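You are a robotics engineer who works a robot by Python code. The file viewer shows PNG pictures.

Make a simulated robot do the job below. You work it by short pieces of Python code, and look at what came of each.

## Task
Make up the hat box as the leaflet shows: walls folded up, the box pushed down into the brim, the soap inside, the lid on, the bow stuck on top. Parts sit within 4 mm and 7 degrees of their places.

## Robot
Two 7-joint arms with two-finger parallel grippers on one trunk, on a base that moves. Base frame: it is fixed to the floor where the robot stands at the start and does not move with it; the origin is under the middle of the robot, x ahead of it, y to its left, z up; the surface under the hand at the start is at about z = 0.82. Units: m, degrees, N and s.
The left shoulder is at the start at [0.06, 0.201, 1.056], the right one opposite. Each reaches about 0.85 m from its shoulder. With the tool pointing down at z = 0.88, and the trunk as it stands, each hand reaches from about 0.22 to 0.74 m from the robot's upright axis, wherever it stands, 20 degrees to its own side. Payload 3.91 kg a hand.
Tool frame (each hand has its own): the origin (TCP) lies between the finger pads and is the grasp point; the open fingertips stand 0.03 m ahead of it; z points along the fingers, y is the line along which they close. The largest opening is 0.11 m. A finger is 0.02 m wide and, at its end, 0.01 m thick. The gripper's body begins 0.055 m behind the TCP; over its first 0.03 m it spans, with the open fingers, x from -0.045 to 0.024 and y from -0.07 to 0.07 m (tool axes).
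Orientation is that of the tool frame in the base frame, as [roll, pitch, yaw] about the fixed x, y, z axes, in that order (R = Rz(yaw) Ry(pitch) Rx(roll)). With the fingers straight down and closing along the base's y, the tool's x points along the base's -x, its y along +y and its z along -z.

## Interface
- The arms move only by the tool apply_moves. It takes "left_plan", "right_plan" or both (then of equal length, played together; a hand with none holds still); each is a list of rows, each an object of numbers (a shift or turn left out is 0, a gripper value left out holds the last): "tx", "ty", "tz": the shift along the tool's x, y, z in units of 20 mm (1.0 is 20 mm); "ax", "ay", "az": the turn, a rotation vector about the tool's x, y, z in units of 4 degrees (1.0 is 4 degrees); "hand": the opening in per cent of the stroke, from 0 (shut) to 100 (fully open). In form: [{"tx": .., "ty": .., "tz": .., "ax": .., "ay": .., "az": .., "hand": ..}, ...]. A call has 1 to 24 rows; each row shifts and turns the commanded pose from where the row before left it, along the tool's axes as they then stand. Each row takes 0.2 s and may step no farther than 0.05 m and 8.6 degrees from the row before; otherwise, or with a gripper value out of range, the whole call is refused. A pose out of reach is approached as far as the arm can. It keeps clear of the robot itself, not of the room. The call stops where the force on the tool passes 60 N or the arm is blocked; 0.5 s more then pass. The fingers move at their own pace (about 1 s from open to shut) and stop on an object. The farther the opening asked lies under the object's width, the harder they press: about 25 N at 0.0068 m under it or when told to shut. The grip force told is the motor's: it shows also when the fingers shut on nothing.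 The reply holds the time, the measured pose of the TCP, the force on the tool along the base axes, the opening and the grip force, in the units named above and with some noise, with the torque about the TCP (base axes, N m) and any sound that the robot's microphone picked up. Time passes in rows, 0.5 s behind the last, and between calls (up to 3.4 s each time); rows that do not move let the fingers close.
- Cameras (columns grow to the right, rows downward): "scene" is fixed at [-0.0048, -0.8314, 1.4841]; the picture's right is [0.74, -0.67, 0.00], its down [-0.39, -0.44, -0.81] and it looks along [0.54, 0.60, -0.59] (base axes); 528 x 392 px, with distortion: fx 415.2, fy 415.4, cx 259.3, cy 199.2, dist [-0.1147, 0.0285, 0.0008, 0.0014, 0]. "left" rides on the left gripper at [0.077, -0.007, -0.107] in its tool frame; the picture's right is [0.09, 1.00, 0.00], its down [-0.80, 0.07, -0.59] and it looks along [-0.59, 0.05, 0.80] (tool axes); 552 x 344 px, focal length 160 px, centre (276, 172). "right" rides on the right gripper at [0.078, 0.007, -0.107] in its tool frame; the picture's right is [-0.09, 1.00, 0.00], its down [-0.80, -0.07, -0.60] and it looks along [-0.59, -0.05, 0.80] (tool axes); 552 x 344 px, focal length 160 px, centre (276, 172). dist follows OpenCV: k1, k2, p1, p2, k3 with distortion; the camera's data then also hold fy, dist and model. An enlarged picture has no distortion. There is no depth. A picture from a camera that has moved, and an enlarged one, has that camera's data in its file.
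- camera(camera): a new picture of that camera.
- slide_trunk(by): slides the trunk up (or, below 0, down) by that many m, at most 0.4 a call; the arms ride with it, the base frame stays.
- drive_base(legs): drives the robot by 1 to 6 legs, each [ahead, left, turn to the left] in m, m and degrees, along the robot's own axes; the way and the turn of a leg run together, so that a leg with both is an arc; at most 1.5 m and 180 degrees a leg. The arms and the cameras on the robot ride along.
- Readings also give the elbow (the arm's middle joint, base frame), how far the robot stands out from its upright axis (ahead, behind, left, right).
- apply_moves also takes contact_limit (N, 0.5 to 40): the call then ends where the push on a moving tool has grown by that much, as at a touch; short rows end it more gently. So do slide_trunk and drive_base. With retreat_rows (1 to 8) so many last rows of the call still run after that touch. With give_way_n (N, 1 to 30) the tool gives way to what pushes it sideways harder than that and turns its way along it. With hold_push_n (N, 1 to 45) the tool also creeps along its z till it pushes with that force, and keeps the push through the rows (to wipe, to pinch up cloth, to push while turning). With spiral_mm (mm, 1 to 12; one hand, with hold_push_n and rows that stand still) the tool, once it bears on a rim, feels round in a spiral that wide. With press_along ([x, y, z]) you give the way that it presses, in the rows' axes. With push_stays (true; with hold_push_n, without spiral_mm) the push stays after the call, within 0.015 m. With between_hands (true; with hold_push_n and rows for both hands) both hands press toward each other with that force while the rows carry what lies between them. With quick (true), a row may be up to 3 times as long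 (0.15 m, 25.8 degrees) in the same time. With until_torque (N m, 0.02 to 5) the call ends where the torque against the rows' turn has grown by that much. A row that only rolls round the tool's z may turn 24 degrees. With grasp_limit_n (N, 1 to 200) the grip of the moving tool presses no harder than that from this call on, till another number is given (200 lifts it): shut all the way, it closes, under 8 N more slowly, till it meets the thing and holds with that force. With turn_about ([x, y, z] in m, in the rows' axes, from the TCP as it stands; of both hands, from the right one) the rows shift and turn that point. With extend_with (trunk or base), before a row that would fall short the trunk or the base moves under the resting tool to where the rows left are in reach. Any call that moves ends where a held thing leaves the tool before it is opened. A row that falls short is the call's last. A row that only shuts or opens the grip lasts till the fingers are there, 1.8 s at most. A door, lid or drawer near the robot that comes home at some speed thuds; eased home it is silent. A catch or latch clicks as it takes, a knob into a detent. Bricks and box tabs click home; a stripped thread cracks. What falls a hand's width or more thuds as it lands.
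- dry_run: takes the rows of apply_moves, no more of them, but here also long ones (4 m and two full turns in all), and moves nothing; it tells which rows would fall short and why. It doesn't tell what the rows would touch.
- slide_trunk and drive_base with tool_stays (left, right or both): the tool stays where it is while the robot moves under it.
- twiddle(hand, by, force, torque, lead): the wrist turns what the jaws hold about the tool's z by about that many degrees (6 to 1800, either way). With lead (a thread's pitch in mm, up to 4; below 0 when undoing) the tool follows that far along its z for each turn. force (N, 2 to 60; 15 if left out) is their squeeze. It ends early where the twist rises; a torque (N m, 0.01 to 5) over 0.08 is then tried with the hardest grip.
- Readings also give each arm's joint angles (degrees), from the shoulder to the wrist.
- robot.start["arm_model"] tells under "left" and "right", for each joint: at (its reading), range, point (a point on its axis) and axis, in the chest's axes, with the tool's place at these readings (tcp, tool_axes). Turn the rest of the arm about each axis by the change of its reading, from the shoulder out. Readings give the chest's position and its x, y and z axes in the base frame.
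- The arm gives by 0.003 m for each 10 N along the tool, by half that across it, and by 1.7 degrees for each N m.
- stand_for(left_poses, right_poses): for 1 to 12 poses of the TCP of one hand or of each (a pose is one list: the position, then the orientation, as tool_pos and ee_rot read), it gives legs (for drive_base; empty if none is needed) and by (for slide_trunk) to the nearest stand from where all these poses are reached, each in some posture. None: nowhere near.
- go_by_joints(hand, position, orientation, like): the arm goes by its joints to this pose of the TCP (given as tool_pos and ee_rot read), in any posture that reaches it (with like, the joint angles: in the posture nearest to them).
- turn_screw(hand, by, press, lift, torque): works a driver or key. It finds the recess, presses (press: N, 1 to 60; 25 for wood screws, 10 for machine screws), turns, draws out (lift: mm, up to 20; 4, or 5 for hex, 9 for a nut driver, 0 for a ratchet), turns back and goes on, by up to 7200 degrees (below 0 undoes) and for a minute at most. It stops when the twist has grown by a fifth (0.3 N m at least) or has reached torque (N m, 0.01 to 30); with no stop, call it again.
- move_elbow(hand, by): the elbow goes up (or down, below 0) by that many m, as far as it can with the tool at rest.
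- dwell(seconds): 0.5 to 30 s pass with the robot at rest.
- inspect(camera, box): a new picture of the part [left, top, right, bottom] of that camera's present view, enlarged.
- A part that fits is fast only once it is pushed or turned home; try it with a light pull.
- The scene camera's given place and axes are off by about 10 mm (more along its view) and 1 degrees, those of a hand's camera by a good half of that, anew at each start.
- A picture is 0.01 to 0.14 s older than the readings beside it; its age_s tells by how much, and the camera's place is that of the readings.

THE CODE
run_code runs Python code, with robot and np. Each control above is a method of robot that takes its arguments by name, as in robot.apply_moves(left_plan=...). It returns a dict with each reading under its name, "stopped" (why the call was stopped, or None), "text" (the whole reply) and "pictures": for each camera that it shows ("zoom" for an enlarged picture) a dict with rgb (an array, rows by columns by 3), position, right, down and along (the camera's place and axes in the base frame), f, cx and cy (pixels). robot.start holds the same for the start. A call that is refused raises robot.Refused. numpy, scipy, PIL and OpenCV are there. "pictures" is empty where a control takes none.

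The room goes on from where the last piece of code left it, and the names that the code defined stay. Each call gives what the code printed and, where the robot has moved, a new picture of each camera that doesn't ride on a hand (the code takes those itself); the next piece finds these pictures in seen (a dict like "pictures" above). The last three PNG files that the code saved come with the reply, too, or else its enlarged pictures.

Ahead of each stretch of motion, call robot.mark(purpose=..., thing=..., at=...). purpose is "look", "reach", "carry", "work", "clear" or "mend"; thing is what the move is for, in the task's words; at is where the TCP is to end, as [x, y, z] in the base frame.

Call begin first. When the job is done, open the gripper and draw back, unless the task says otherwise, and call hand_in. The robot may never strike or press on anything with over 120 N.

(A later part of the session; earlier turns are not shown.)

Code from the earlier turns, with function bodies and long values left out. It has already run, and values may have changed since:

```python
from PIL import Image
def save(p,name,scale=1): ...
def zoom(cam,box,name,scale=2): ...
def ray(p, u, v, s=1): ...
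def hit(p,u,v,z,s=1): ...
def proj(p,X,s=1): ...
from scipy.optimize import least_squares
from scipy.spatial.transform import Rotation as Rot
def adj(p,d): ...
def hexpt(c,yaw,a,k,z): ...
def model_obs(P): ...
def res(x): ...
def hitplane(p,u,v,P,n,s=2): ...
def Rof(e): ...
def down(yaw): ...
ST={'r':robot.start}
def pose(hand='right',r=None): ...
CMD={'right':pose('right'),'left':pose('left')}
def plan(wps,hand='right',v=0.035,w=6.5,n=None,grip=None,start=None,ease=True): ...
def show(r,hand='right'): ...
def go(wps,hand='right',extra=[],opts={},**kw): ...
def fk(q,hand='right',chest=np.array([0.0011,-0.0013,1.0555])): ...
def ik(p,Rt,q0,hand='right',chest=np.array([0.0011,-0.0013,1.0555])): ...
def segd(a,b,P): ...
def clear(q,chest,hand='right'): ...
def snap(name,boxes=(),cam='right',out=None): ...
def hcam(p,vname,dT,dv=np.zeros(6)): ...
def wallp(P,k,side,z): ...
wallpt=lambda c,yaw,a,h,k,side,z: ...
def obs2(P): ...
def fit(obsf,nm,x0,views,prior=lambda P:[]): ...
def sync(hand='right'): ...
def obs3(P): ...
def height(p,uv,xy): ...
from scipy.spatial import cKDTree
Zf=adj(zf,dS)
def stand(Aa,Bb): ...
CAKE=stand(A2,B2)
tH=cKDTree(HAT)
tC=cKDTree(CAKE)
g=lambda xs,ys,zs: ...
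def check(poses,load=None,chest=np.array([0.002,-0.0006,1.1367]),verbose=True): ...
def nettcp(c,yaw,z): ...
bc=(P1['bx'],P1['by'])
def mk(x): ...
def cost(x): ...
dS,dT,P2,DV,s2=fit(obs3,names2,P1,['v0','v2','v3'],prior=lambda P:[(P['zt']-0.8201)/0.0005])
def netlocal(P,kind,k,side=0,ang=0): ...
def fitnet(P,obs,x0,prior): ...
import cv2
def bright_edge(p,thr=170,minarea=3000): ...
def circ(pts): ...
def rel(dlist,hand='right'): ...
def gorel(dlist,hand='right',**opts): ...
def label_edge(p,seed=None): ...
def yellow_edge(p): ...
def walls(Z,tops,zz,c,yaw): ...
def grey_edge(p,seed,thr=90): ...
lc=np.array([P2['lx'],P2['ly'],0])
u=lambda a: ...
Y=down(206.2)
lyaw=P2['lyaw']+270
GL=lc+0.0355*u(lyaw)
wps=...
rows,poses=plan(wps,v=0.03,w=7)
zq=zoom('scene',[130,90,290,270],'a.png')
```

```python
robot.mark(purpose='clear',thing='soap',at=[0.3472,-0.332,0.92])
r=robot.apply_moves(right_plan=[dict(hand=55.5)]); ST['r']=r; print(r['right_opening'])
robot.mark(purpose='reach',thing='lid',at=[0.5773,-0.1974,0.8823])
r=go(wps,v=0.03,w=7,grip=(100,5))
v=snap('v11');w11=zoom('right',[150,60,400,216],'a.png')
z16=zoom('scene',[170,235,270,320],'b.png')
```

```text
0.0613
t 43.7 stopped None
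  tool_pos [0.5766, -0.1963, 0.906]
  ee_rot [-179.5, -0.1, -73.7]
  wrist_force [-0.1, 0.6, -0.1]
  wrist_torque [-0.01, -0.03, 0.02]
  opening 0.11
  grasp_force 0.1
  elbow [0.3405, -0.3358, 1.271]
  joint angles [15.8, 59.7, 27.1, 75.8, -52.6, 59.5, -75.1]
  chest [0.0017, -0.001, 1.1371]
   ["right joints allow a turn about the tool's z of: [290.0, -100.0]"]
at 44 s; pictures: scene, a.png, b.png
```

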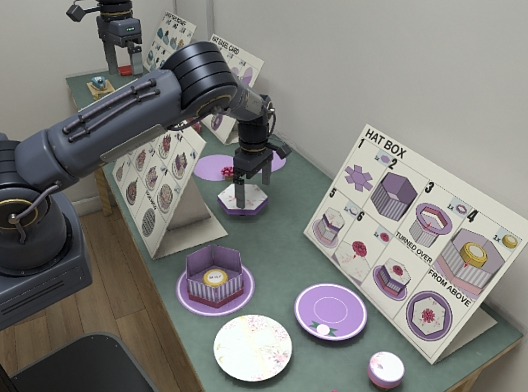

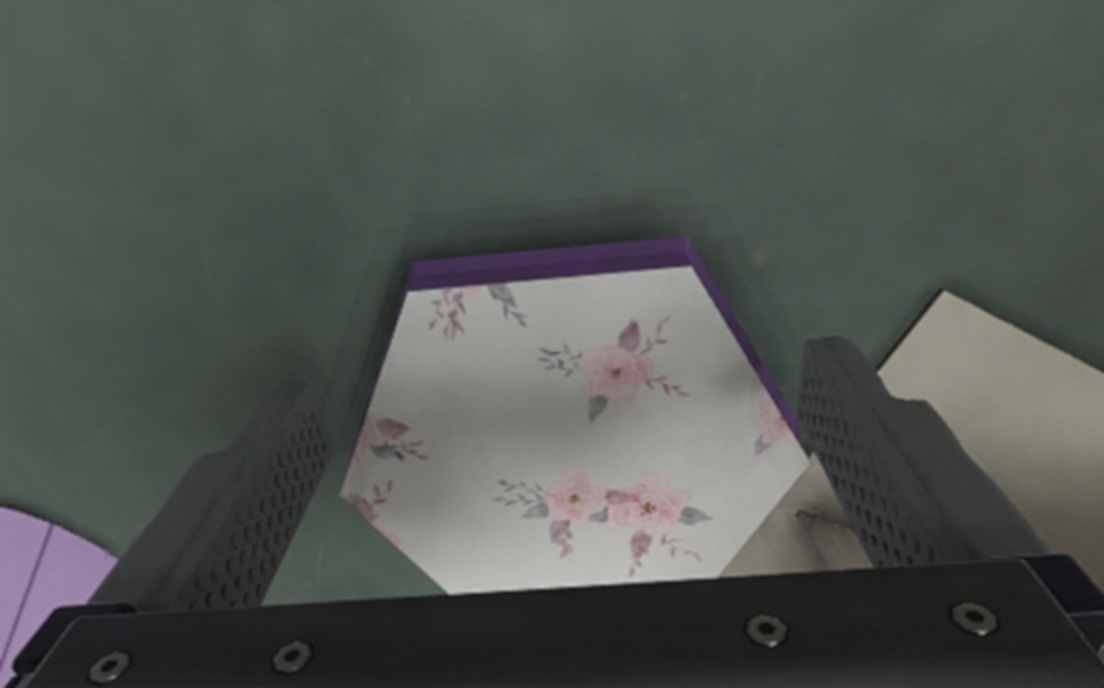

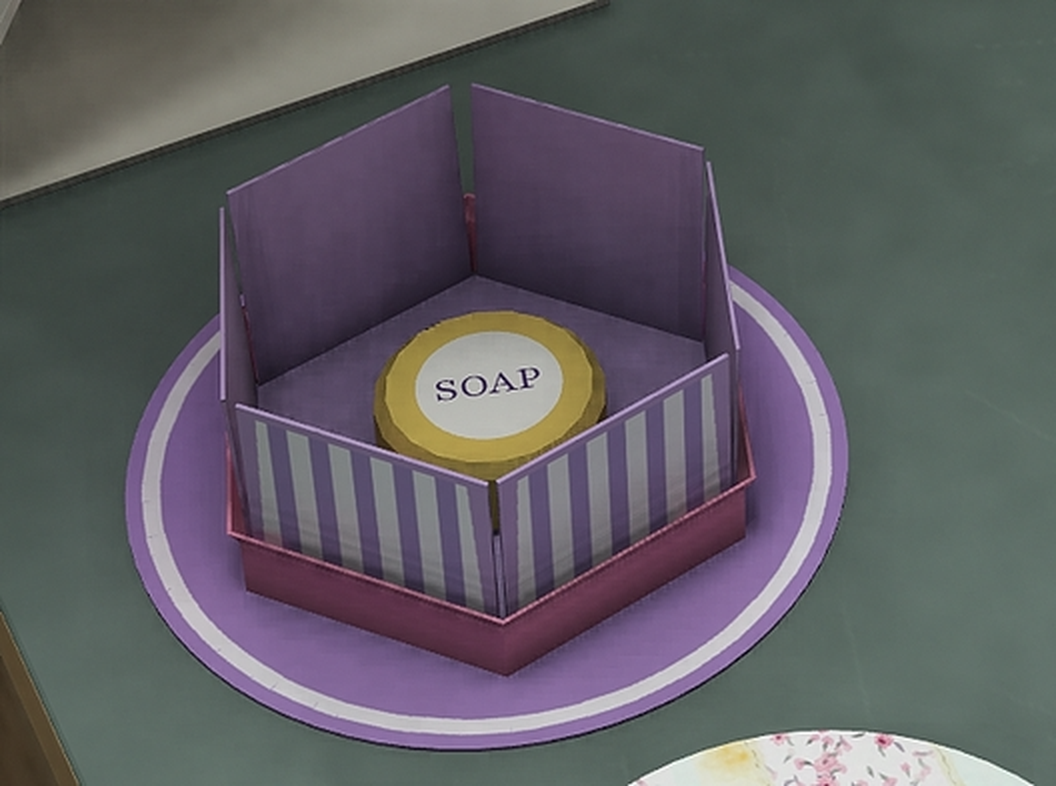

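```python
Z=adj(z16,dS); print('soap',hit(Z,489.5,385,0.8433,2),'box 0.3467 -0.3322')
def fitlid(p,obs,x0,P=P2,prior=lambda x:[]):
    def res(x):
        R=Rot.from_euler('xyz',x[3:6],degrees=True); out=[]
        for q,k,lev,uv in obs: out+=list(proj(q,x[:3]+R.apply(hexpt((0,0),0,P['la'] if lev==0 else P['la2'],k,0 if lev==0 else P['lz2']-P['lz'])),2)-uv)
        return np.r_[out,prior(x)]
    s=least_squares(res,x0,x_scale='jac'); print(s.x.round(4),'rms',np.sqrt(np.mean(s.fun**2)).round(2)); return s.x
H=hcam(w11,'v11',dT); tp,tR=pose()
x=fitlid(H,[(H,5,0,(408,291)),(H,4,0,(691,265)),(H,0,0,(341,495)),(H,3,0,(809,462)),(H,5,1,(413,261)),(H,4,1,(688,237))],np.r_[lc[:2],0.861,0,0,16.4],prior=lambda x:x[3:5]/0.3)
print('lid in tool',tR.inv().apply(x[:3]-tp),(tR.inv()*Rot.from_euler('xyz',x[3:6],degrees=True)).as_euler('xyz',degrees=True))
```

```text
soap [ 0.3489 -0.3309  0.8433] box 0.3467 -0.3322
[ 0.5686 -0.1632  0.86   -0.0031 -0.0269 16.4407] rms 0.7
lid in tool [-0.0341 -0.0012  0.046 ] [-179.9018   -0.4728  -90.1407]
at 44 s; pictures: none, as the robot has not moved
```

```python
p,R=CMD['right']; tgt=p+R.apply([0.0008,-0.0012,0.0237])
r=go([(p+R.apply([0.0008,-0.0012,0.012]),R),(tgt,R)],n=5,extra=[dict(hand=88),dict()],opts=dict(grasp_limit_n=10))
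v=snap('v12');w12=zoom('right',[150,60,400,216],'a.png')
z17=zoom('scene',[205,165,293,231],'b.png')
```

```text
t 47.0 stopped None
  tool_pos [0.579, -0.1962, 0.8822]
  ee_rot [-179.8, 0.1, -73.6]
  wrist_force [-0.4, -0.1, 0.6]
  wrist_torque [0.05, 0.0, -0.05]
  opening 0.1011
  grasp_force 0.1
  elbow [0.3502, -0.334, 1.2538]
  joint angles [16.2, 62.4, 26.0, 74.6, -53.2, 57.9, -75.5]
  chest [0.0017, -0.0011, 1.1371]
   ["right joints allow a turn about the tool's z of: [290.0, -100.0]"]
at 47 s; pictures: scene, a.png, b.png
```

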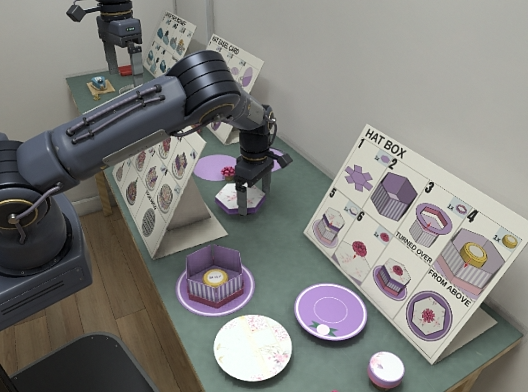

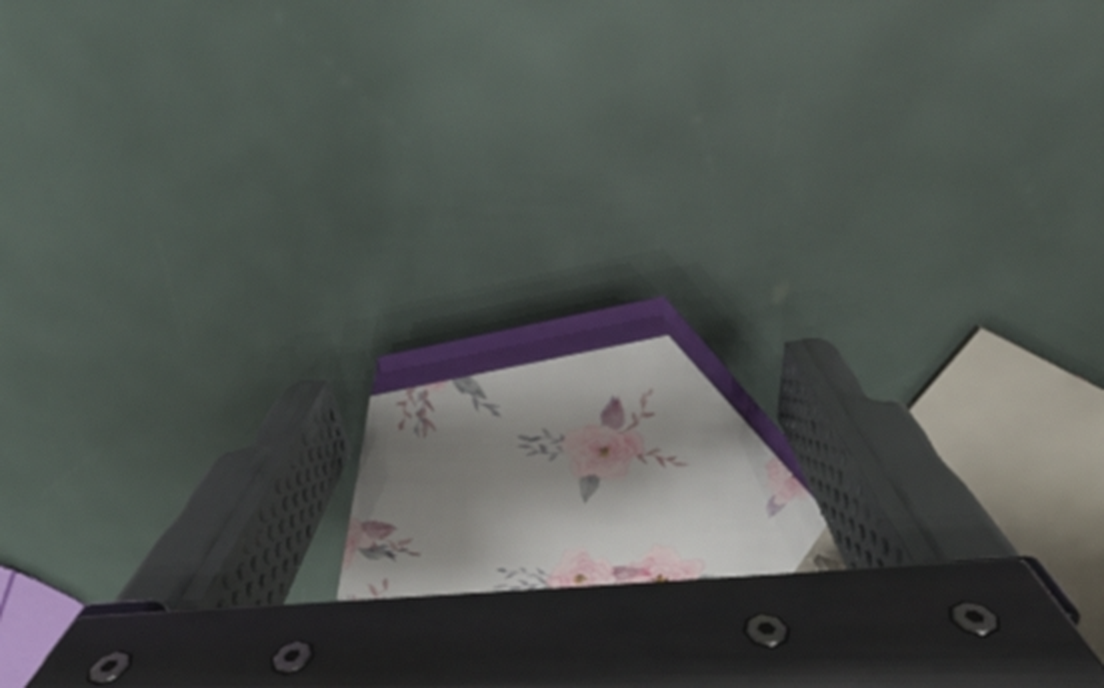

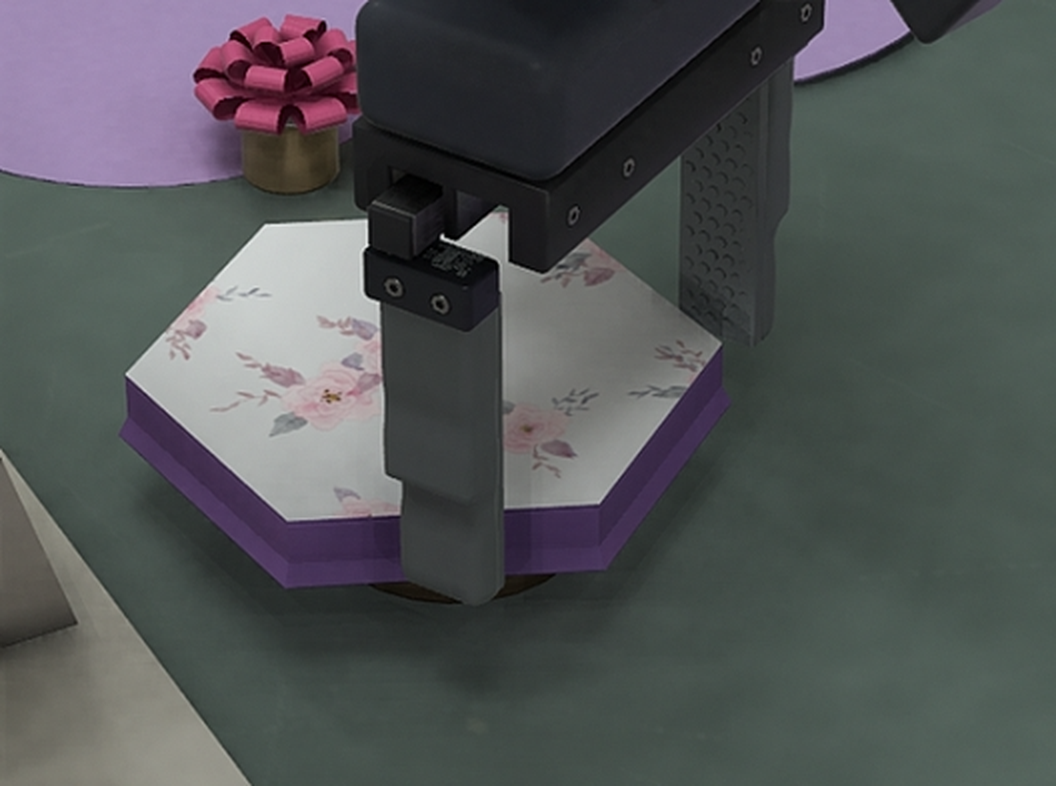

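```python
H=hcam(w12,'v12',dT); tp,tR=pose(); Z=adj(z17,dS)
x=fitlid(H,[(H,5,0,(370,395)),(H,4,0,(668,335)),(H,5,1,(379,357)),(H,4,1,(664,297))],np.r_[lc[:2],0.861,0,0,16.4],prior=lambda x:x[3:5]/1)
print('lid in tool',tR.inv().apply(x[:3]-tp))
xs_=fitlid(Z,[(Z,1,0,(265,224)),(Z,2,0,(125,375)),(Z,3,0,(287,520)),(Z,4,0,(599,505)),(Z,5,0,(722,346)),(Z,2,1,(119,434)),(Z,3,1,(286,588)),(Z,4,1,(607,570)),(Z,5,1,(731,403))],np.r_[lc[:2],0.861,0,0,16.4],prior=lambda x:[(x[2]-0.8613)/0.001])
print('lid in tool',tR.inv().apply(xs_[:3]-tp))
print(r['text'])
r=robot.dwell(seconds=0.5); ST['r']=r; show(r)
w13=zoom('right',[215,120,345,200],'a.png')
z17=zoom('scene',[205,165,293,231],'b.png')
```

```text
[ 0.5663 -0.1552  0.8604  0.5876  0.2034 23.7218] rms 0.3
lid in tool [-0.0429  0.0007  0.0219]
[ 0.5659 -0.1558  0.8611  0.2756  0.2169 23.8007] rms 0.75
lid in tool [-0.0424  0.0013  0.0211]
t: 47.0
left_tool_pos: [0.3774, 0.005, 1.2042]
left_ee_rot: [179.9, -0.2, 180.0]
left_wrist_force: [-1.0, -0.1, 0.2]
left_mean force: [0.05, 0.12, 0.11]
left_wrist_torque: [0.0, 0.01, -0.01]
left_opening: 0.1102
left_grasp_force: 0.0
left_joint angles: [-41.7, 23.0, -0.5, 89.8, -15.0, 81.1, 45.4]
left_elbow: [0.1602, 0.2232, 1.4561]
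right_tool_pos: [0.579, -0.1962, 0.8822]
right_ee_rot: [-179.8, 0.1, -73.6]
right_wrist_force: [-0.4, -0.1, 0.6]
right_mean force: [-0.29, -0.25, 0.12]
right_wrist_torque: [0.05, 0.0, -0.05]
right_opening: 0.1011
right_grasp_force: 0.1
right_joint angles: [16.2, 62.4, 26.0, 74.6, -53.2, 57.9, -75.5]
right_elbow: [0.3502, -0.334, 1.2538]
right joints allow a turn about the tool's z of: [290.0, -100.0]
trunk travel left (down, up): [-0.581, 0.009]
robot x, y, heading: [-0.0005, -0.0005, 0.1]
stands out: [0.644, 0.287, 0.298, 0.414]
chest position: [0.0017, -0.0011, 1.1371]
chest axes: [[1.0, 0.0, -0.0022], [0.0, 1.0, 0.0005], [0.0022, -0.0005, 1.0]]
t 47.5 stopped None
  tool_pos [0.5765, -0.1966, 0.8815]
  ee_rot [-179.6, -0.3, -73.6]
  wrist_force [0.4, -0.2, 0.7]
  wrist_torque [-0.01, 0.0, -0.04]
  opening 0.0972
  grasp_force 0.0
  elbow [0.3483, -0.3311, 1.2563]
  joint angles [16.0, 62.4, 25.7, 74.9, -53.6, 57.5, -75.0]
  chest [0.0017, -0.001, 1.1371]
at 48 s; pictures: scene, a.png, b.png
```

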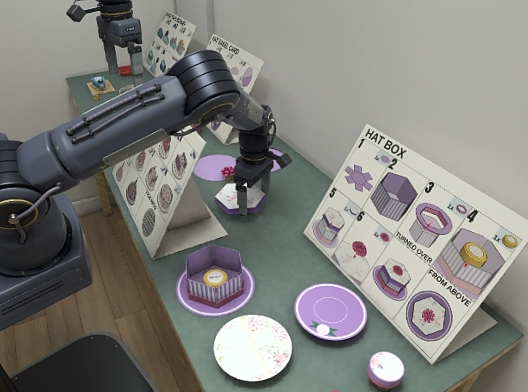

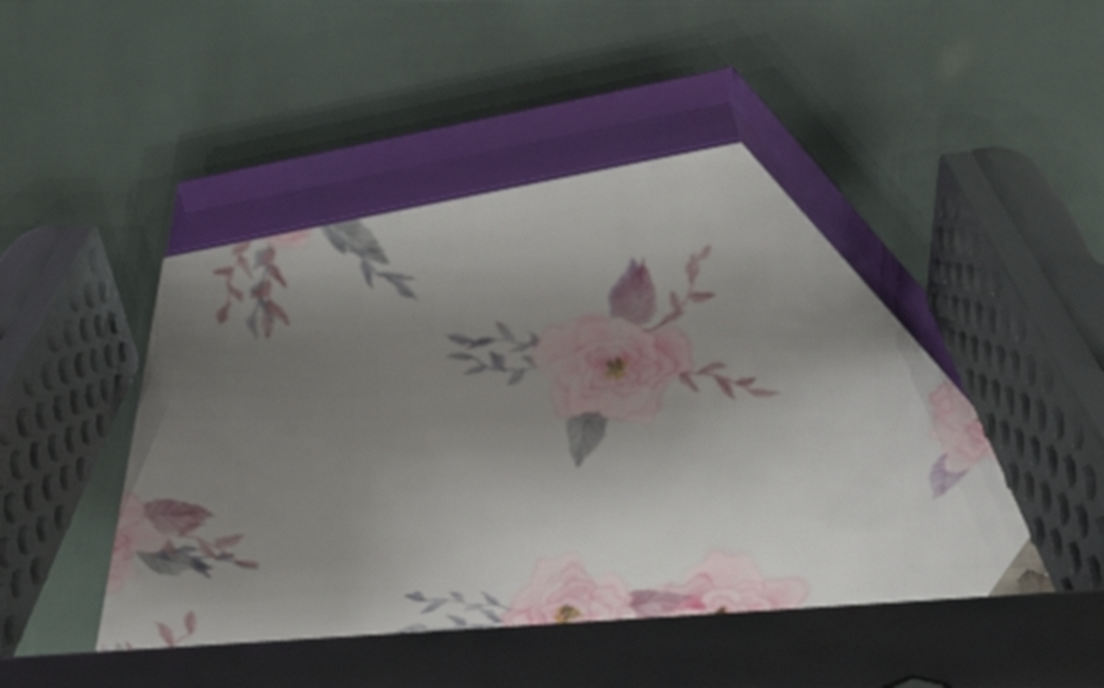

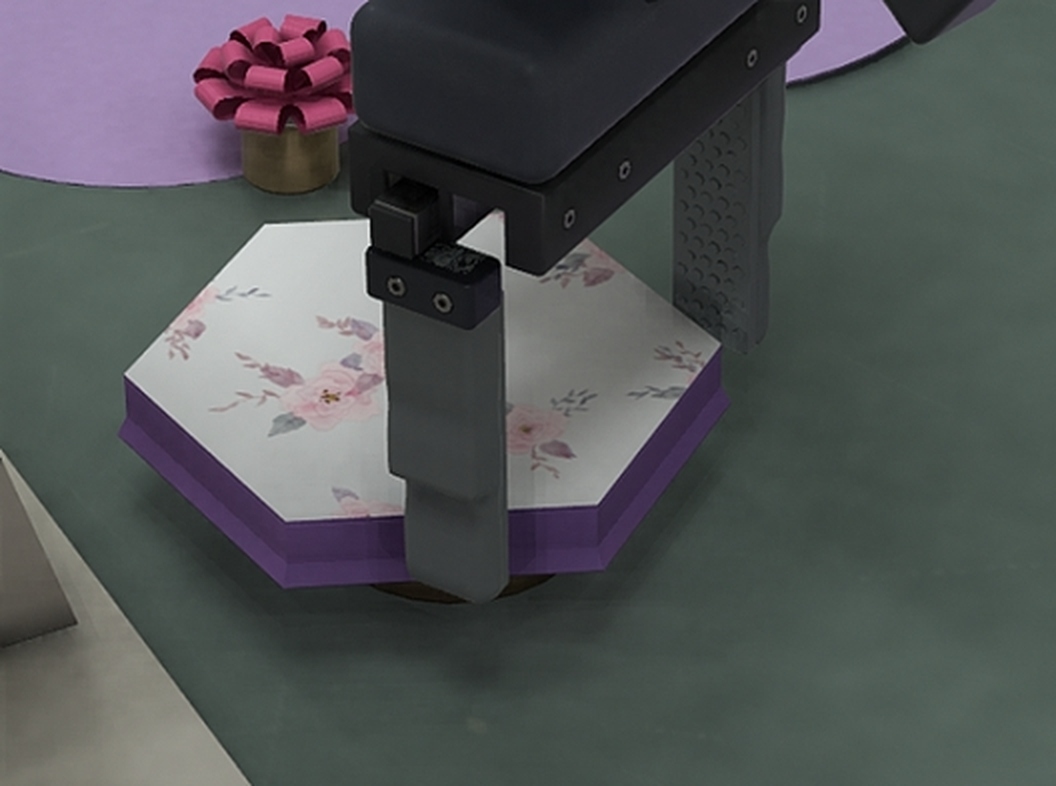

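```python
robot.mark(purpose='mend',thing='lid (grip it again after it slid)',at=[0.5775,-0.1964,0.882])
r=robot.apply_moves(right_plan=[dict(hand=83),dict(),dict()],grasp_limit_n=200); ST['r']=r; show(r)
v=snap('v13');w13=zoom('right',[215,120,345,200],'a.png')
z17=zoom('scene',[205,165,293,231],'b.png')
```

```text
t 48.3 stopped None
  tool_pos [0.5779, -0.1974, 0.8821]
  ee_rot [-179.7, -0.2, -73.6]
  wrist_force [0.5, 0.0, -0.7]
  wrist_torque [-0.02, 0.01, 0.0]
  opening 0.0911
  grasp_force 0.1
  elbow [0.3488, -0.3338, 1.2547]
  joint angles [16.0, 62.3, 25.8, 74.9, -53.6, 57.5, -75.1]
  chest [0.0017, -0.0011, 1.1371]
   ["right joints allow a turn about the tool's z of: [290.0, -100.0]"]
at 48 s; pictures: scene, a.png, b.png
```

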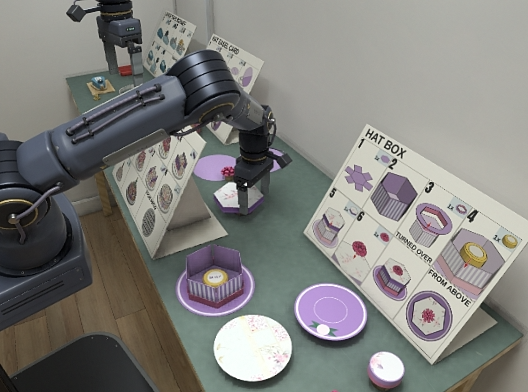

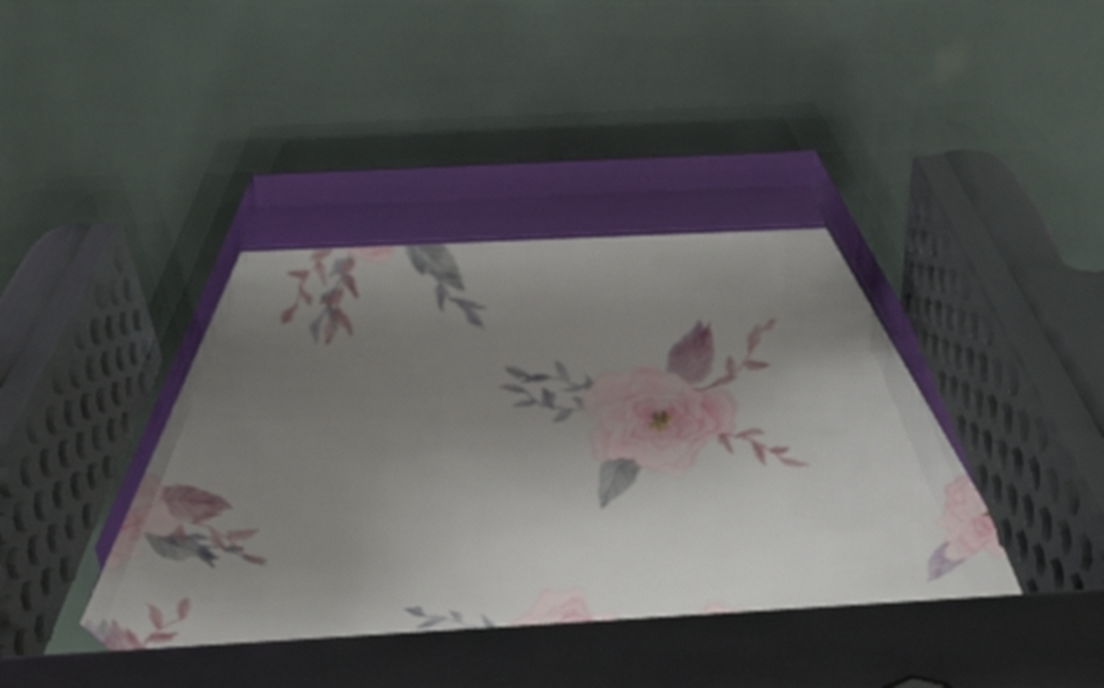

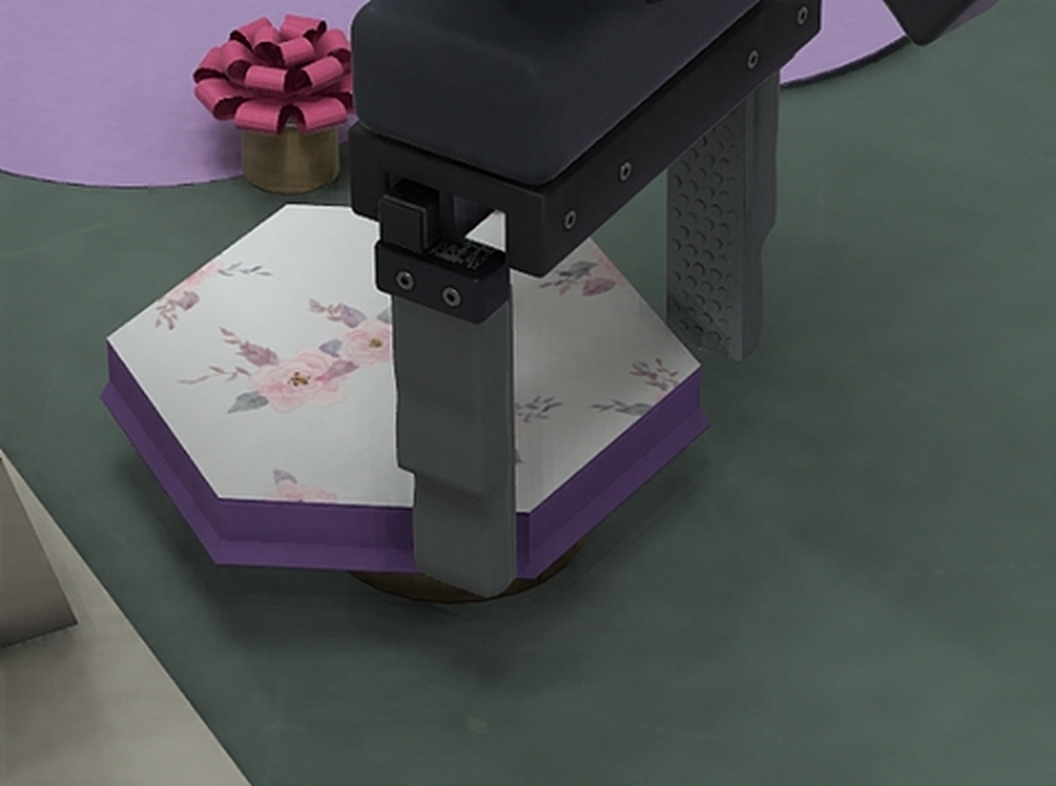

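```python
Z=adj(z17,dS); tp,tR=pose()
LX=fitlid(Z,[(Z,1,0,(288,205)),(Z,2,0,(107,340)),(Z,3,0,(219,498)),(Z,4,0,(527,512)),(Z,5,0,(700,366)),(Z,2,1,(100,399)),(Z,3,1,(216,563)),(Z,5,1,(710,424))],np.r_[lc[:2],0.861,0,0,16.4],prior=lambda x:[(x[2]-0.8613)/0.001])
pts=np.array([hit(Z,*uv,0.82,2) for uv in[(348,574),(375,590),(420,600),(520,594),(555,576),(583,543)]]); print('post',circ(pts))
# housing corners from scene: rail end face
def on_tool_plane(p,uv,axis,val,tp,tR):
    nrm=tR.apply(np.eye(3)[axis]); return tR.inv().apply(hitplane(p,*uv,tp+nrm*val,nrm)-tp)
for uv in[(541,277),(351,210),(820,28)]: print(uv,on_tool_plane(Z,uv,2,-0.055,tp,tR))
zq=zoom('scene',[205,90,325,200],'a.png')
Zq=adj(zq,dS); im=cv2.resize(zq['rgb'],None,fx=2,fy=2,interpolation=cv2.INTER_CUBIC)
for X in np.r_[g([-.045,.024],[-.056,.056],[-.055,-.115]),g([.068,.112],[-.013,.027],[-.097,-.143])]:
    uv=proj(Zq,tp+tR.apply(X),2); cv2.circle(im,tuple(int(a) for a in uv),4,(0,255,0),-1)
Image.fromarray(im).save('a.png')
```

```text
[ 0.5642 -0.1499  0.8608 -0.2384 -0.0266 13.7655] rms 0.7
post (array([ 0.5672, -0.1632]), np.float64(0.029743653017054228), np.float64(0.00030184775363953283))
(541, 277) [ 0.0218  0.0539 -0.055 ]
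(351, 210) [-0.0236  0.0536 -0.055 ]
(820, 28) [ 0.0217 -0.0569 -0.055 ]
at 48 s; pictures: a.png
```

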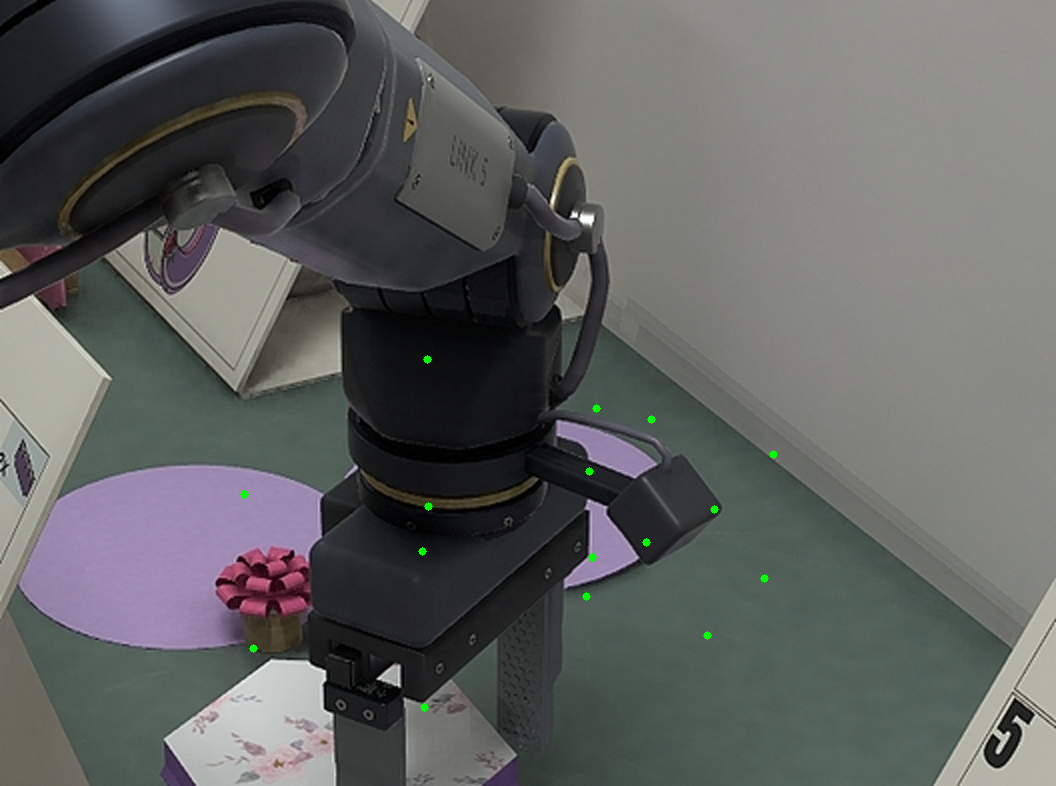

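```python
def handpts(w):
    return np.r_[g(np.linspace(-.024,.024,4),np.linspace(-.056,.056,9),np.linspace(-.055,-.105,5)),g([-.046],np.linspace(-.035,.035,5),np.linspace(-.06,-.11,4)),
   np.array([[.04*np.cos(t),.04*np.sin(t),z] for t in np.linspace(0,6.28,16) for z in np.linspace(-.11,-.17,5)]),
   np.array([[.052*np.cos(t),.052*np.sin(t),z] for t in np.linspace(0,6.28,16) for z in np.linspace(-.175,-.25,5)]),
   g(np.linspace(.066,.108,4),np.linspace(-.01,.024,3),np.linspace(-.097,-.14,4)),
   g([-.01,.01],[-w/2-.01,-w/2,w/2,w/2+.01],np.linspace(.03,.005,3)),g([-.012,.012],[-w/2-.016,w/2+.016],np.linspace(.005,-.055,5))]
def disc(c,r,z): return np.array([[c[0]+a*r*np.cos(t),c[1]+a*r*np.sin(t),z] for a in np.linspace(0.1,1,12) for t in np.linspace(0,6.28,70)])
pc=circ(np.array([hit(Zf,*uv,0.85,2) for uv in[(586,603),(724,620),(655,559),(660,668)]])); print('purple disc',pc)
DISCS=np.r_[disc((0.2927,-0.5121),0.0685,0.85),disc(pc[0],pc[1],0.85)]; tD=cKDTree(DISCS)
BOXP=np.r_[disc(bc,0.064,0.881),disc(bc,0.068,0.843)]; tB=cKDTree(BOXP)
def side(az,th):
    z=-u(az)*np.cos(np.radians(th))+np.array([0,0,-np.sin(np.radians(th))]); x=u(az+90); return Rot.from_matrix(np.c_[x,np.cross(z,x),z])
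def check2(poses,ws,q=None,chest=np.array([0.002,-0.0006,1.1367])):
    q=np.array(ST['r']['right_joint angles']) if q is None else q
    print('pos | hat cake table discs box | fore-cake fore-hat')
    for (p,R),w in zip(poses,ws):
        Hh=p+R.apply(handpts(w)); q,e=ik(p,R,q,chest=chest); pts,_,_=fk(q,'right',chest); F=pts[3]+np.linspace(0,1,20)[:,None]*(pts[5]-pts[3])
        print(p.round(3),np.round([tH.query(Hh)[0].min(),tC.query(Hh)[0].min(),Hh[:,2].min()-0.82,tD.query(Hh)[0].min(),tB.query(Hh)[0].min(),tC.query(F)[0].min()-.045,tH.query(F)[0].min()-.045],3),q.round(0),round(e,1),pts[3].round(2))
    return q
az=LX[5]+240; lc2=np.r_[LX[:2],0]; RG=side(az,19); zt_=RG.apply([0,0,1])
PG=lc2+0.0809*u(az)+[0,0,0.8679]; PRE=PG-0.028*zt_
p0,R0_=CMD['right']; mid=lambda f:Rot.from_rotvec((RG*R0_.inv()).as_rotvec()*f)*R0_
wpsA=[(p0+[0,-0.003,0.022],mid(0.03)),([0.552,-0.235,0.915],mid(0.45)),(PRE+[-0.002,0,0.014],mid(0.88)),(PRE,RG)]
rows,poses=plan(wpsA,v=0.025,w=7,grip=(38,2)); print(len(rows),max(np.linalg.norm([r_['ax'],r_['ay'],r_['az']])*4 for r_ in rows))
q=check2(poses+[(PG,RG)],[0.091]*5+[0.06]*2+[0.042]*20)
RB=side(236.2,9); PB=np.r_[bc,0]+0.087*u(236.2)+[0,0,0.908]
wpsB=[(PG+[0,0,0.06],side(az,8)),([0.47,-0.32,0.95],side(248,8)),([0.36,-0.39,0.95],side(240,8)),(PB+[0,0,0.025],RB),(PB,RB)]
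rowsB,posesB=plan(wpsB,start=(PG,RG),v=0.04); check2(posesB,[0.016]*30,q)
print(robot.dry_run(right_plan=rows+plan([(PG,RG)]+wpsB,start=poses[-1],n=7,ease=False)[0])['text'])
```

```text
purple disc (array([ 0.4547, -0.555 ]), np.float64(0.0694635682233616), np.float64(3.118917683937538e-05))
16 7.462512716168665
pos | hat cake table discs box | fore-cake fore-hat
[ 0.579 -0.199  0.893] [0.097 0.059 0.042 0.25  0.141 0.057 0.19 ] [ 17.  62.  27.  75. -53.  58. -77.] 0.0 [ 0.35 -0.34  1.26]
[ 0.579 -0.202  0.904] [0.099 0.064 0.052 0.252 0.14  0.063 0.193] [ 18.  60.  28.  76. -52.  57. -79.] 0.0 [ 0.34 -0.35  1.27]
[ 0.576 -0.207  0.908] [0.096 0.065 0.052 0.244 0.137 0.063 0.191] [ 22.  58.  30.  80. -53.  53. -82.] 0.0 [ 0.33 -0.36  1.27]
[ 0.572 -0.213  0.911] [0.093 0.064 0.05  0.232 0.13  0.062 0.19 ] [ 26.  56.  33.  84. -53.  48. -87.] 0.0 [ 0.31 -0.38  1.27]
[ 0.566 -0.22   0.913] [0.092 0.057 0.047 0.219 0.122 0.063 0.19 ] [ 32.  55.  37.  87. -52.  43. -94.] 0.0 [ 0.3  -0.41  1.27]
[ 0.56  -0.227  0.914] [0.09  0.057 0.05  0.207 0.118 0.068 0.191] [  39.   56.   42.   90.  -51.   39. -102.] 0.0 [ 0.28 -0.43  1.26]
[ 0.554 -0.233  0.915] [0.089 0.06  0.048 0.196 0.105 0.077 0.192] [  46.   57.   47.   92.  -50.   36. -111.] 0.0 [ 0.26 -0.46  1.24]
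[ 0.55  -0.237  0.915] [0.086 0.06  0.051 0.188 0.095 0.09  0.191] [  52.   60.   52.   93.  -49.   36. -120.] 0.0 [ 0.24 -0.48  1.21]
[ 0.545 -0.241  0.913] [0.083 0.063 0.049 0.178 0.085 0.106 0.188] [  58.   65.   57.   92.  -47.   37. -130.] 0.0 [ 0.22 -0.49  1.19]
[ 0.541 -0.245  0.909] [0.078 0.067 0.045 0.162 0.074 0.124 0.182] [  63.   69.   62.   92.  -46.   39. -139.] 0.0 [ 0.21 -0.51  1.15]
[ 0.537 -0.249  0.905] [0.07  0.069 0.041 0.148 0.065 0.144 0.173] [  66.   75.   66.   90.  -44.   42. -149.] 0.0 [ 0.19 -0.51  1.12]
[ 0.534 -0.252  0.899] [0.061 0.067 0.036 0.126 0.058 0.161 0.161] [  69.   80.   70.   87.  -43.   46. -158.] 0.0 [ 0.18 -0.51  1.09]
[ 0.532 -0.253  0.893] [0.051 0.065 0.031 0.104 0.05  0.171 0.147] [  70.   85.   73.   84.  -41.   51. -166.] 0.0 [ 0.17 -0.51  1.05]
[ 0.533 -0.253  0.886] [0.04  0.064 0.025 0.081 0.045 0.179 0.129] [  71.   93.   79.   80.  -44.   58. -172.] 0.0 [ 0.17 -0.5   1.01]
[ 0.534 -0.253  0.88 ] [0.03  0.064 0.02  0.062 0.046 0.183 0.115] [  71.  103.   90.   76.  -54.   68. -172.] 0.0 [ 0.17 -0.47  0.96]
[ 0.534 -0.253  0.877] [0.026 0.064 0.018 0.054 0.048 0.183 0.108] [  70.  109.   97.   74.  -60.   74. -172.] 0.0 [ 0.17 -0.45  0.93]
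[ 0.542 -0.228  0.868] [0.02  0.061 0.009 0.053 0.055 0.159 0.102] [  69.  110.   96.   75.  -62.   71. -171.] 0.0 [ 0.18 -0.44  0.93]
pos | hat cake table discs box | fore-cake fore-hat
[ 0.542 -0.228  0.884] [0.026 0.065 0.025 0.055 0.054 0.162 0.105] [  69.  111.   97.   75.  -59.   72. -171.] 0.0 [ 0.18 -0.44  0.92]
[ 0.542 -0.228  0.914] [0.035 0.068 0.048 0.058 0.057 0.167 0.11 ] [  69.  111.  100.   76.  -56.   73. -171.] 0.0 [ 0.17 -0.43  0.92]
[ 0.54  -0.23   0.932] [0.043 0.072 0.064 0.067 0.062 0.17  0.117] [  69.  111.  102.   77.  -54.   73. -170.] 0.0 [ 0.17 -0.44  0.92]
[ 0.524 -0.254  0.942] [0.06  0.078 0.074 0.073 0.054 0.192 0.135] [  73.  110.  102.   80.  -53.   74. -169.] 0.0 [ 0.15 -0.45  0.92]
[ 0.496 -0.291  0.948] [0.083 0.074 0.08  0.075 0.044 0.226 0.161] [  79.  109.  104.   83.  -52.   76. -168.] 0.0 [ 0.12 -0.46  0.93]
[ 0.468 -0.322  0.95 ] [0.105 0.085 0.082 0.075 0.029 0.257 0.186] [  85.  109.  105.   85.  -51.   78. -168.] 0.0 [ 0.09 -0.46  0.93]
[ 0.44  -0.345  0.95 ] [0.128 0.102 0.082 0.069 0.024 0.282 0.212] [  91.  109.  105.   88.  -50.   80. -168.] 0.0 [ 0.06 -0.46  0.92]
[ 0.409 -0.366  0.95 ] [0.154 0.123 0.082 0.059 0.026 0.306 0.241] [  97.  109.  106.   90.  -50.   82. -168.] 0.0 [ 0.02 -0.46  0.92]
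[ 0.377 -0.383  0.95 ] [0.183 0.147 0.082 0.055 0.038 0.327 0.271] [ 103.  110.  107.   93.  -49.   83. -169.] 0.0 [-0.01 -0.45  0.92]
[ 0.341 -0.396  0.949] [0.215 0.167 0.081 0.051 0.043 0.347 0.307] [ 109.  111.  107.   96.  -48.   85. -169.] 0.0 [-0.04 -0.44  0.92]
[ 0.302 -0.404  0.938] [0.246 0.184 0.071 0.041 0.034 0.364 0.343] [ 116.  112.  107.   98.  -49.   88. -170.] 0.0 [-0.08 -0.42  0.92]
[ 0.299 -0.405  0.921] [0.242 0.185 0.054 0.024 0.018 0.361 0.34 ] [ 117.  115.  106.   97.  -51.   89. -172.] 0.0 [-0.08 -0.41  0.91]
[ 0.299 -0.405  0.908] [0.238 0.185 0.041 0.011 0.005 0.352 0.336] [ 116.  118.  109.   95.  -54.   92. -172.] 0.1 [-0.07 -0.4   0.9 ]
every row is in reach
at 48 s; pictures: scene
```

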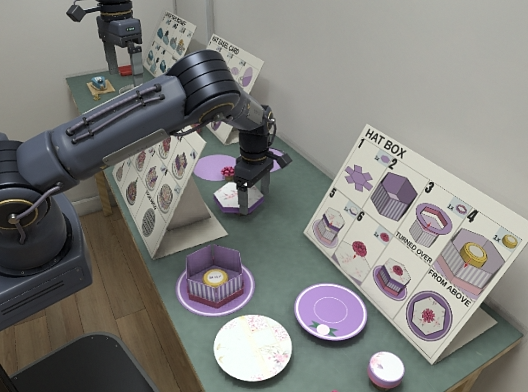

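```python
def side(az,th):
    z=-u(az)*np.cos(np.radians(th))+np.array([0,0,-np.sin(np.radians(th))]); x=u(az-90); return Rot.from_matrix(np.c_[x,np.cross(z,x),z])
RG=side(az,19); print(RG.as_matrix().round(2), np.degrees((RG*R0_.inv()).magnitude()))
wpsA=[(p0+[0,-0.003,0.022],mid(0.02)),([0.57,-0.245,0.925],mid(0.3)),([0.548,-0.265,0.92],mid(0.65)),(PRE+[-0.002,-0.003,0.014],mid(0.92)),(PRE,RG)]
rows,poses=plan(wpsA,v=0.025,w=7.2,grip=(38,2)); print(len(rows),max(np.linalg.norm([r_['ax'],r_['ay'],r_['az']])*4 for r_ in rows))
q=check2(poses+[(PG,RG)],[0.091]*5+[0.06]*2+[0.042]*30)
RB=side(236.2,9)
wpsB=[(PG+[0,0,0.06],side(az,8)),([0.47,-0.32,0.96],side(248,8)),([0.36,-0.39,0.96],side(240,8)),(PB+[0,0,0.025],RB),(PB,RB)]
rowsB,posesB=plan(wpsB,start=(PG,RG),v=0.04); check2(posesB,[0.016]*30,q)
print(robot.dry_run(right_plan=plan(wpsA,n=14,ease=False)[0]+plan([(PG,RG)]+wpsB,start=poses[-1],n=10,ease=False)[0])['text'])
```

```text
[[-0.96  0.09  0.26]
 [ 0.28  0.31  0.91]
 [-0.    0.95 -0.33]] 134.00868957142538
22 7.837919574064409
pos | hat cake table discs box | fore-cake fore-hat
[ 0.579 -0.199  0.893] [0.096 0.059 0.042 0.25  0.141 0.059 0.189] [ 16.  62.  27.  74. -52.  60. -76.] 0.0 [ 0.35 -0.33  1.26]
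[ 0.579 -0.202  0.905] [0.098 0.062 0.054 0.251 0.141 0.069 0.186] [ 17.  61.  28.  73. -50.  62. -76.] 0.0 [ 0.34 -0.34  1.26]
[ 0.578 -0.209  0.912] [0.096 0.064 0.059 0.243 0.139 0.078 0.173] [ 19.  61.  29.  70. -46.  65. -76.] 0.0 [ 0.34 -0.35  1.26]
[ 0.577 -0.218  0.918] [0.095 0.065 0.061 0.231 0.136 0.089 0.156] [ 21.  61.  30.  68. -42.  68. -76.] 0.0 [ 0.34 -0.35  1.25]
[ 0.575 -0.228  0.922] [0.097 0.066 0.062 0.217 0.134 0.1   0.137] [ 23.  62.  31.  65. -38.  71. -74.] 0.0 [ 0.34 -0.36  1.25]
[ 0.573 -0.237  0.924] [0.091 0.081 0.064 0.203 0.143 0.112 0.12 ] [ 25.  63.  32.  62. -34.  74. -73.] 0.0 [ 0.33 -0.37  1.24]
[ 0.571 -0.244  0.925] [0.079 0.08  0.063 0.191 0.14  0.121 0.106] [ 27.  64.  33.  60. -30.  76. -70.] 0.0 [ 0.33 -0.38  1.23]
[ 0.568 -0.248  0.925] [0.072 0.086 0.065 0.178 0.145 0.129 0.097] [ 29.  65.  33.  58. -27.  78. -68.] 0.0 [ 0.33 -0.39  1.22]
[ 0.565 -0.252  0.925] [0.068 0.084 0.063 0.165 0.143 0.136 0.091] [ 31.  65.  34.  57. -24.  79. -65.] 0.0 [ 0.33 -0.4   1.22]
[ 0.562 -0.256  0.924] [0.067 0.083 0.062 0.154 0.137 0.144 0.087] [ 33.  66.  35.  56. -21.  80. -62.] 0.0 [ 0.32 -0.4   1.21]
[ 0.559 -0.26   0.923] [0.064 0.081 0.06  0.144 0.126 0.153 0.085] [ 35.  66.  35.  56. -17.  80. -59.] 0.0 [ 0.32 -0.41  1.2 ]
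[ 0.555 -0.262  0.922] [0.061 0.08  0.059 0.137 0.115 0.16  0.084] [ 37.  67.  36.  57. -14.  80. -56.] 0.0 [ 0.31 -0.42  1.2 ]
[ 0.552 -0.264  0.921] [0.06  0.08  0.058 0.133 0.105 0.168 0.084] [ 39.  67.  36.  58. -11.  79. -53.] 0.0 [ 0.3  -0.43  1.19]
[ 0.548 -0.265  0.92 ] [0.061 0.079 0.056 0.131 0.093 0.175 0.085] [ 41.  67.  37.  59.  -8.  78. -50.] 0.0 [ 0.29 -0.44  1.19]
[ 0.545 -0.265  0.918] [0.064 0.079 0.054 0.129 0.079 0.182 0.087] [ 44.  68.  37.  61.  -5.  76. -47.] 0.0 [ 0.29 -0.45  1.18]
[ 0.541 -0.263  0.914] [0.066 0.078 0.05  0.127 0.064 0.187 0.091] [ 46.  68.  38.  63.  -2.  73. -44.] 0.0 [ 0.28 -0.46  1.18]
[ 0.537 -0.261  0.908] [0.069 0.077 0.045 0.12  0.05  0.192 0.094] [ 48.  69.  38.  66.   2.  70. -41.] 0.0 [ 0.27 -0.46  1.17]
[ 0.534 -0.259  0.901] [0.071 0.076 0.039 0.102 0.038 0.197 0.099] [ 51.  69.  38.  68.   5.  67. -39.] 0.0 [ 0.26 -0.47  1.17]
[ 0.532 -0.257  0.894] [0.071 0.07  0.033 0.086 0.03  0.199 0.103] [ 53.  70.  39.  71.   8.  64. -37.] 0.0 [ 0.25 -0.48  1.16]
[ 0.532 -0.255  0.886] [0.069 0.066 0.026 0.07  0.024 0.193 0.106] [ 55.  72.  39.  73.  11.  60. -35.] 0.0 [ 0.25 -0.48  1.15]
[ 0.534 -0.254  0.88 ] [0.068 0.065 0.02  0.058 0.02  0.188 0.107] [ 56.  73.  39.  74.  13.  58. -34.] 0.0 [ 0.24 -0.49  1.14]
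[ 0.534 -0.253  0.877] [0.067 0.064 0.018 0.054 0.018 0.186 0.108] [ 57.  73.  39.  74.  14.  57. -34.] 0.0 [ 0.24 -0.49  1.14]
[ 0.542 -0.228  0.868] [0.066 0.061 0.009 0.053 0.014 0.162 0.102] [ 55.  75.  39.  74.  14.  53. -34.] 0.0 [ 0.25 -0.48  1.13]
pos | hat cake table discs box | fore-cake fore-hat
[ 0.542 -0.228  0.884] [0.071 0.069 0.025 0.054 0.024 0.165 0.105] [ 56.  75.  41.  75.  15.  55. -34.] 0.0 [ 0.25 -0.48  1.13]
[ 0.542 -0.228  0.913] [0.082 0.076 0.047 0.057 0.041 0.17  0.109] [ 57.  75.  44.  76.  17.  59. -34.] 0.0 [ 0.24 -0.49  1.12]
[ 0.54  -0.23   0.934] [0.091 0.08  0.066 0.068 0.057 0.175 0.117] [ 58.  74.  46.  77.  19.  59. -34.] 0.0 [ 0.23 -0.49  1.13]
[ 0.523 -0.254  0.947] [0.106 0.079 0.079 0.078 0.062 0.195 0.138] [ 63.  70.  47.  80.  19.  60. -34.] 0.0 [ 0.21 -0.51  1.15]
[ 0.496 -0.291  0.957] [0.129 0.076 0.089 0.083 0.049 0.228 0.165] [ 69.  67.  47.  83.  20.  62. -35.] 0.0 [ 0.17 -0.52  1.16]
[ 0.468 -0.322  0.96 ] [0.15  0.087 0.092 0.084 0.037 0.258 0.191] [ 75.  64.  47.  86.  20.  64. -37.] 0.0 [ 0.14 -0.53  1.17]
[ 0.44  -0.345  0.96 ] [0.172 0.104 0.092 0.078 0.033 0.283 0.217] [ 80.  63.  48.  88.  20.  66. -39.] 0.0 [ 0.11 -0.53  1.18]
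[ 0.408 -0.367  0.96 ] [0.197 0.124 0.092 0.069 0.035 0.309 0.247] [ 86.  61.  48.  91.  21.  67. -41.] 0.0 [ 0.08 -0.53  1.19]
[ 0.375 -0.384  0.96 ] [0.224 0.148 0.092 0.065 0.046 0.332 0.278] [ 92.  59.  48.  94.  21.  69. -43.] 0.0 [ 0.05 -0.53  1.2 ]
[ 0.339 -0.396  0.957] [0.255 0.167 0.089 0.059 0.052 0.352 0.312] [ 98.  58.  47.  96.  21.  70. -46.] 0.0 [ 0.02 -0.53  1.21]
[ 0.302 -0.404  0.94 ] [0.282 0.184 0.073 0.043 0.037 0.37  0.344] [104.  58.  45.  98.  19.  70. -50.] 0.0 [-0.01 -0.52  1.21]
[ 0.299 -0.405  0.921] [0.28  0.185 0.054 0.024 0.017 0.37  0.34 ] [103.  61.  44.  96.  18.  70. -51.] 0.0 [-0.01 -0.53  1.19]
[ 0.299 -0.405  0.908] [0.276 0.185 0.041 0.011 0.005 0.369 0.336] [103.  63.  43.  95.  17.  70. -51.] 0.0 [-0.   -0.53  1.18]
every row is in reach
at 48 s; pictures: scene
```

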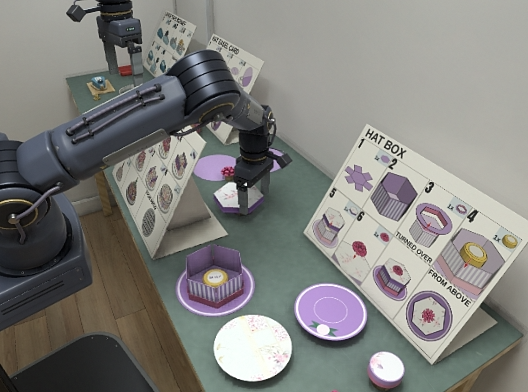

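```python
RG=side(az,21); zt_=RG.apply([0,0,1]); PG=lc2+0.0804*u(az)+[0,0,0.8704]; PRE=PG-0.026*zt_
wpsA=[(p0+[0,-0.003,0.024],mid(0.02)),([0.57,-0.245,0.925],mid(0.3)),([0.548,-0.265,0.92],mid(0.65)),(PRE+[-0.002,-0.003,0.014],mid(0.92)),(PRE,RG)]
rows,poses=plan(wpsA,v=0.025,w=7.2,grip=(42,3))
LIDP=np.array([lc2+a*hexpt((0,0),LX[5],0.0677,k,0)*(1-f)+a*f*hexpt((0,0),LX[5],0.0677,k+1,0)+[0,0,z] for k in range(6) for f in np.linspace(0,1,20) for a,z in[(1,0.845),(0.97,0.855),(0.97,0.861),(0.85,0.861),(0.7,0.861)]]); tL=cKDTree(LIDP)
print([round(tL.query(p+R.apply(handpts(w)))[0].min(),3) for (p,R),w in zip(poses,[0.091]*7+[0.07,0.055]+[0.046]*30)], len(rows))
robot.mark(purpose='mend',thing='lid (pinch its rim at a corner instead)',at=[float(a) for a in PG.round(4)])
r=go(wpsA,v=0.025,w=7.2,grip=(42,3))
v=snap('v14'); save(v['full'],'a.png',2); w14=zoom('right',[200,90,360,200],'b.png')
z18=zoom('scene',[170,160,330,300],'c.png')
```

```text
[np.float64(0.003), np.float64(0.016), np.float64(0.022), np.float64(0.026), np.float64(0.031), np.float64(0.038), np.float64(0.044), np.float64(0.045), np.float64(0.047), np.float64(0.048), np.float64(0.049), np.float64(0.05), np.float64(0.05), np.float64(0.049), np.float64(0.046), np.float64(0.042), np.float64(0.036), np.float64(0.031), np.float64(0.026), np.float64(0.024), np.float64(0.021), np.float64(0.02)] 22
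t 53.3 stopped None
  tool_pos [0.5348, -0.2488, 0.8812]
  ee_rot [111.0, 0.2, 163.9]
  wrist_force [0.8, 0.2, -0.3]
  wrist_torque [0.01, -0.01, -0.02]
  opening 0.0455
  grasp_force 0.1
  elbow [0.2377, -0.4864, 1.1428]
  joint angles [56.7, 72.1, 40.6, 76.1, 11.4, 54.4, -31.5]
  chest [0.0023, -0.001, 1.1379]
   ["right joints allow a turn about the tool's z of: [230.0, -180.0]"]
at 53 s; pictures: scene, a.png, b.png, c.png
```

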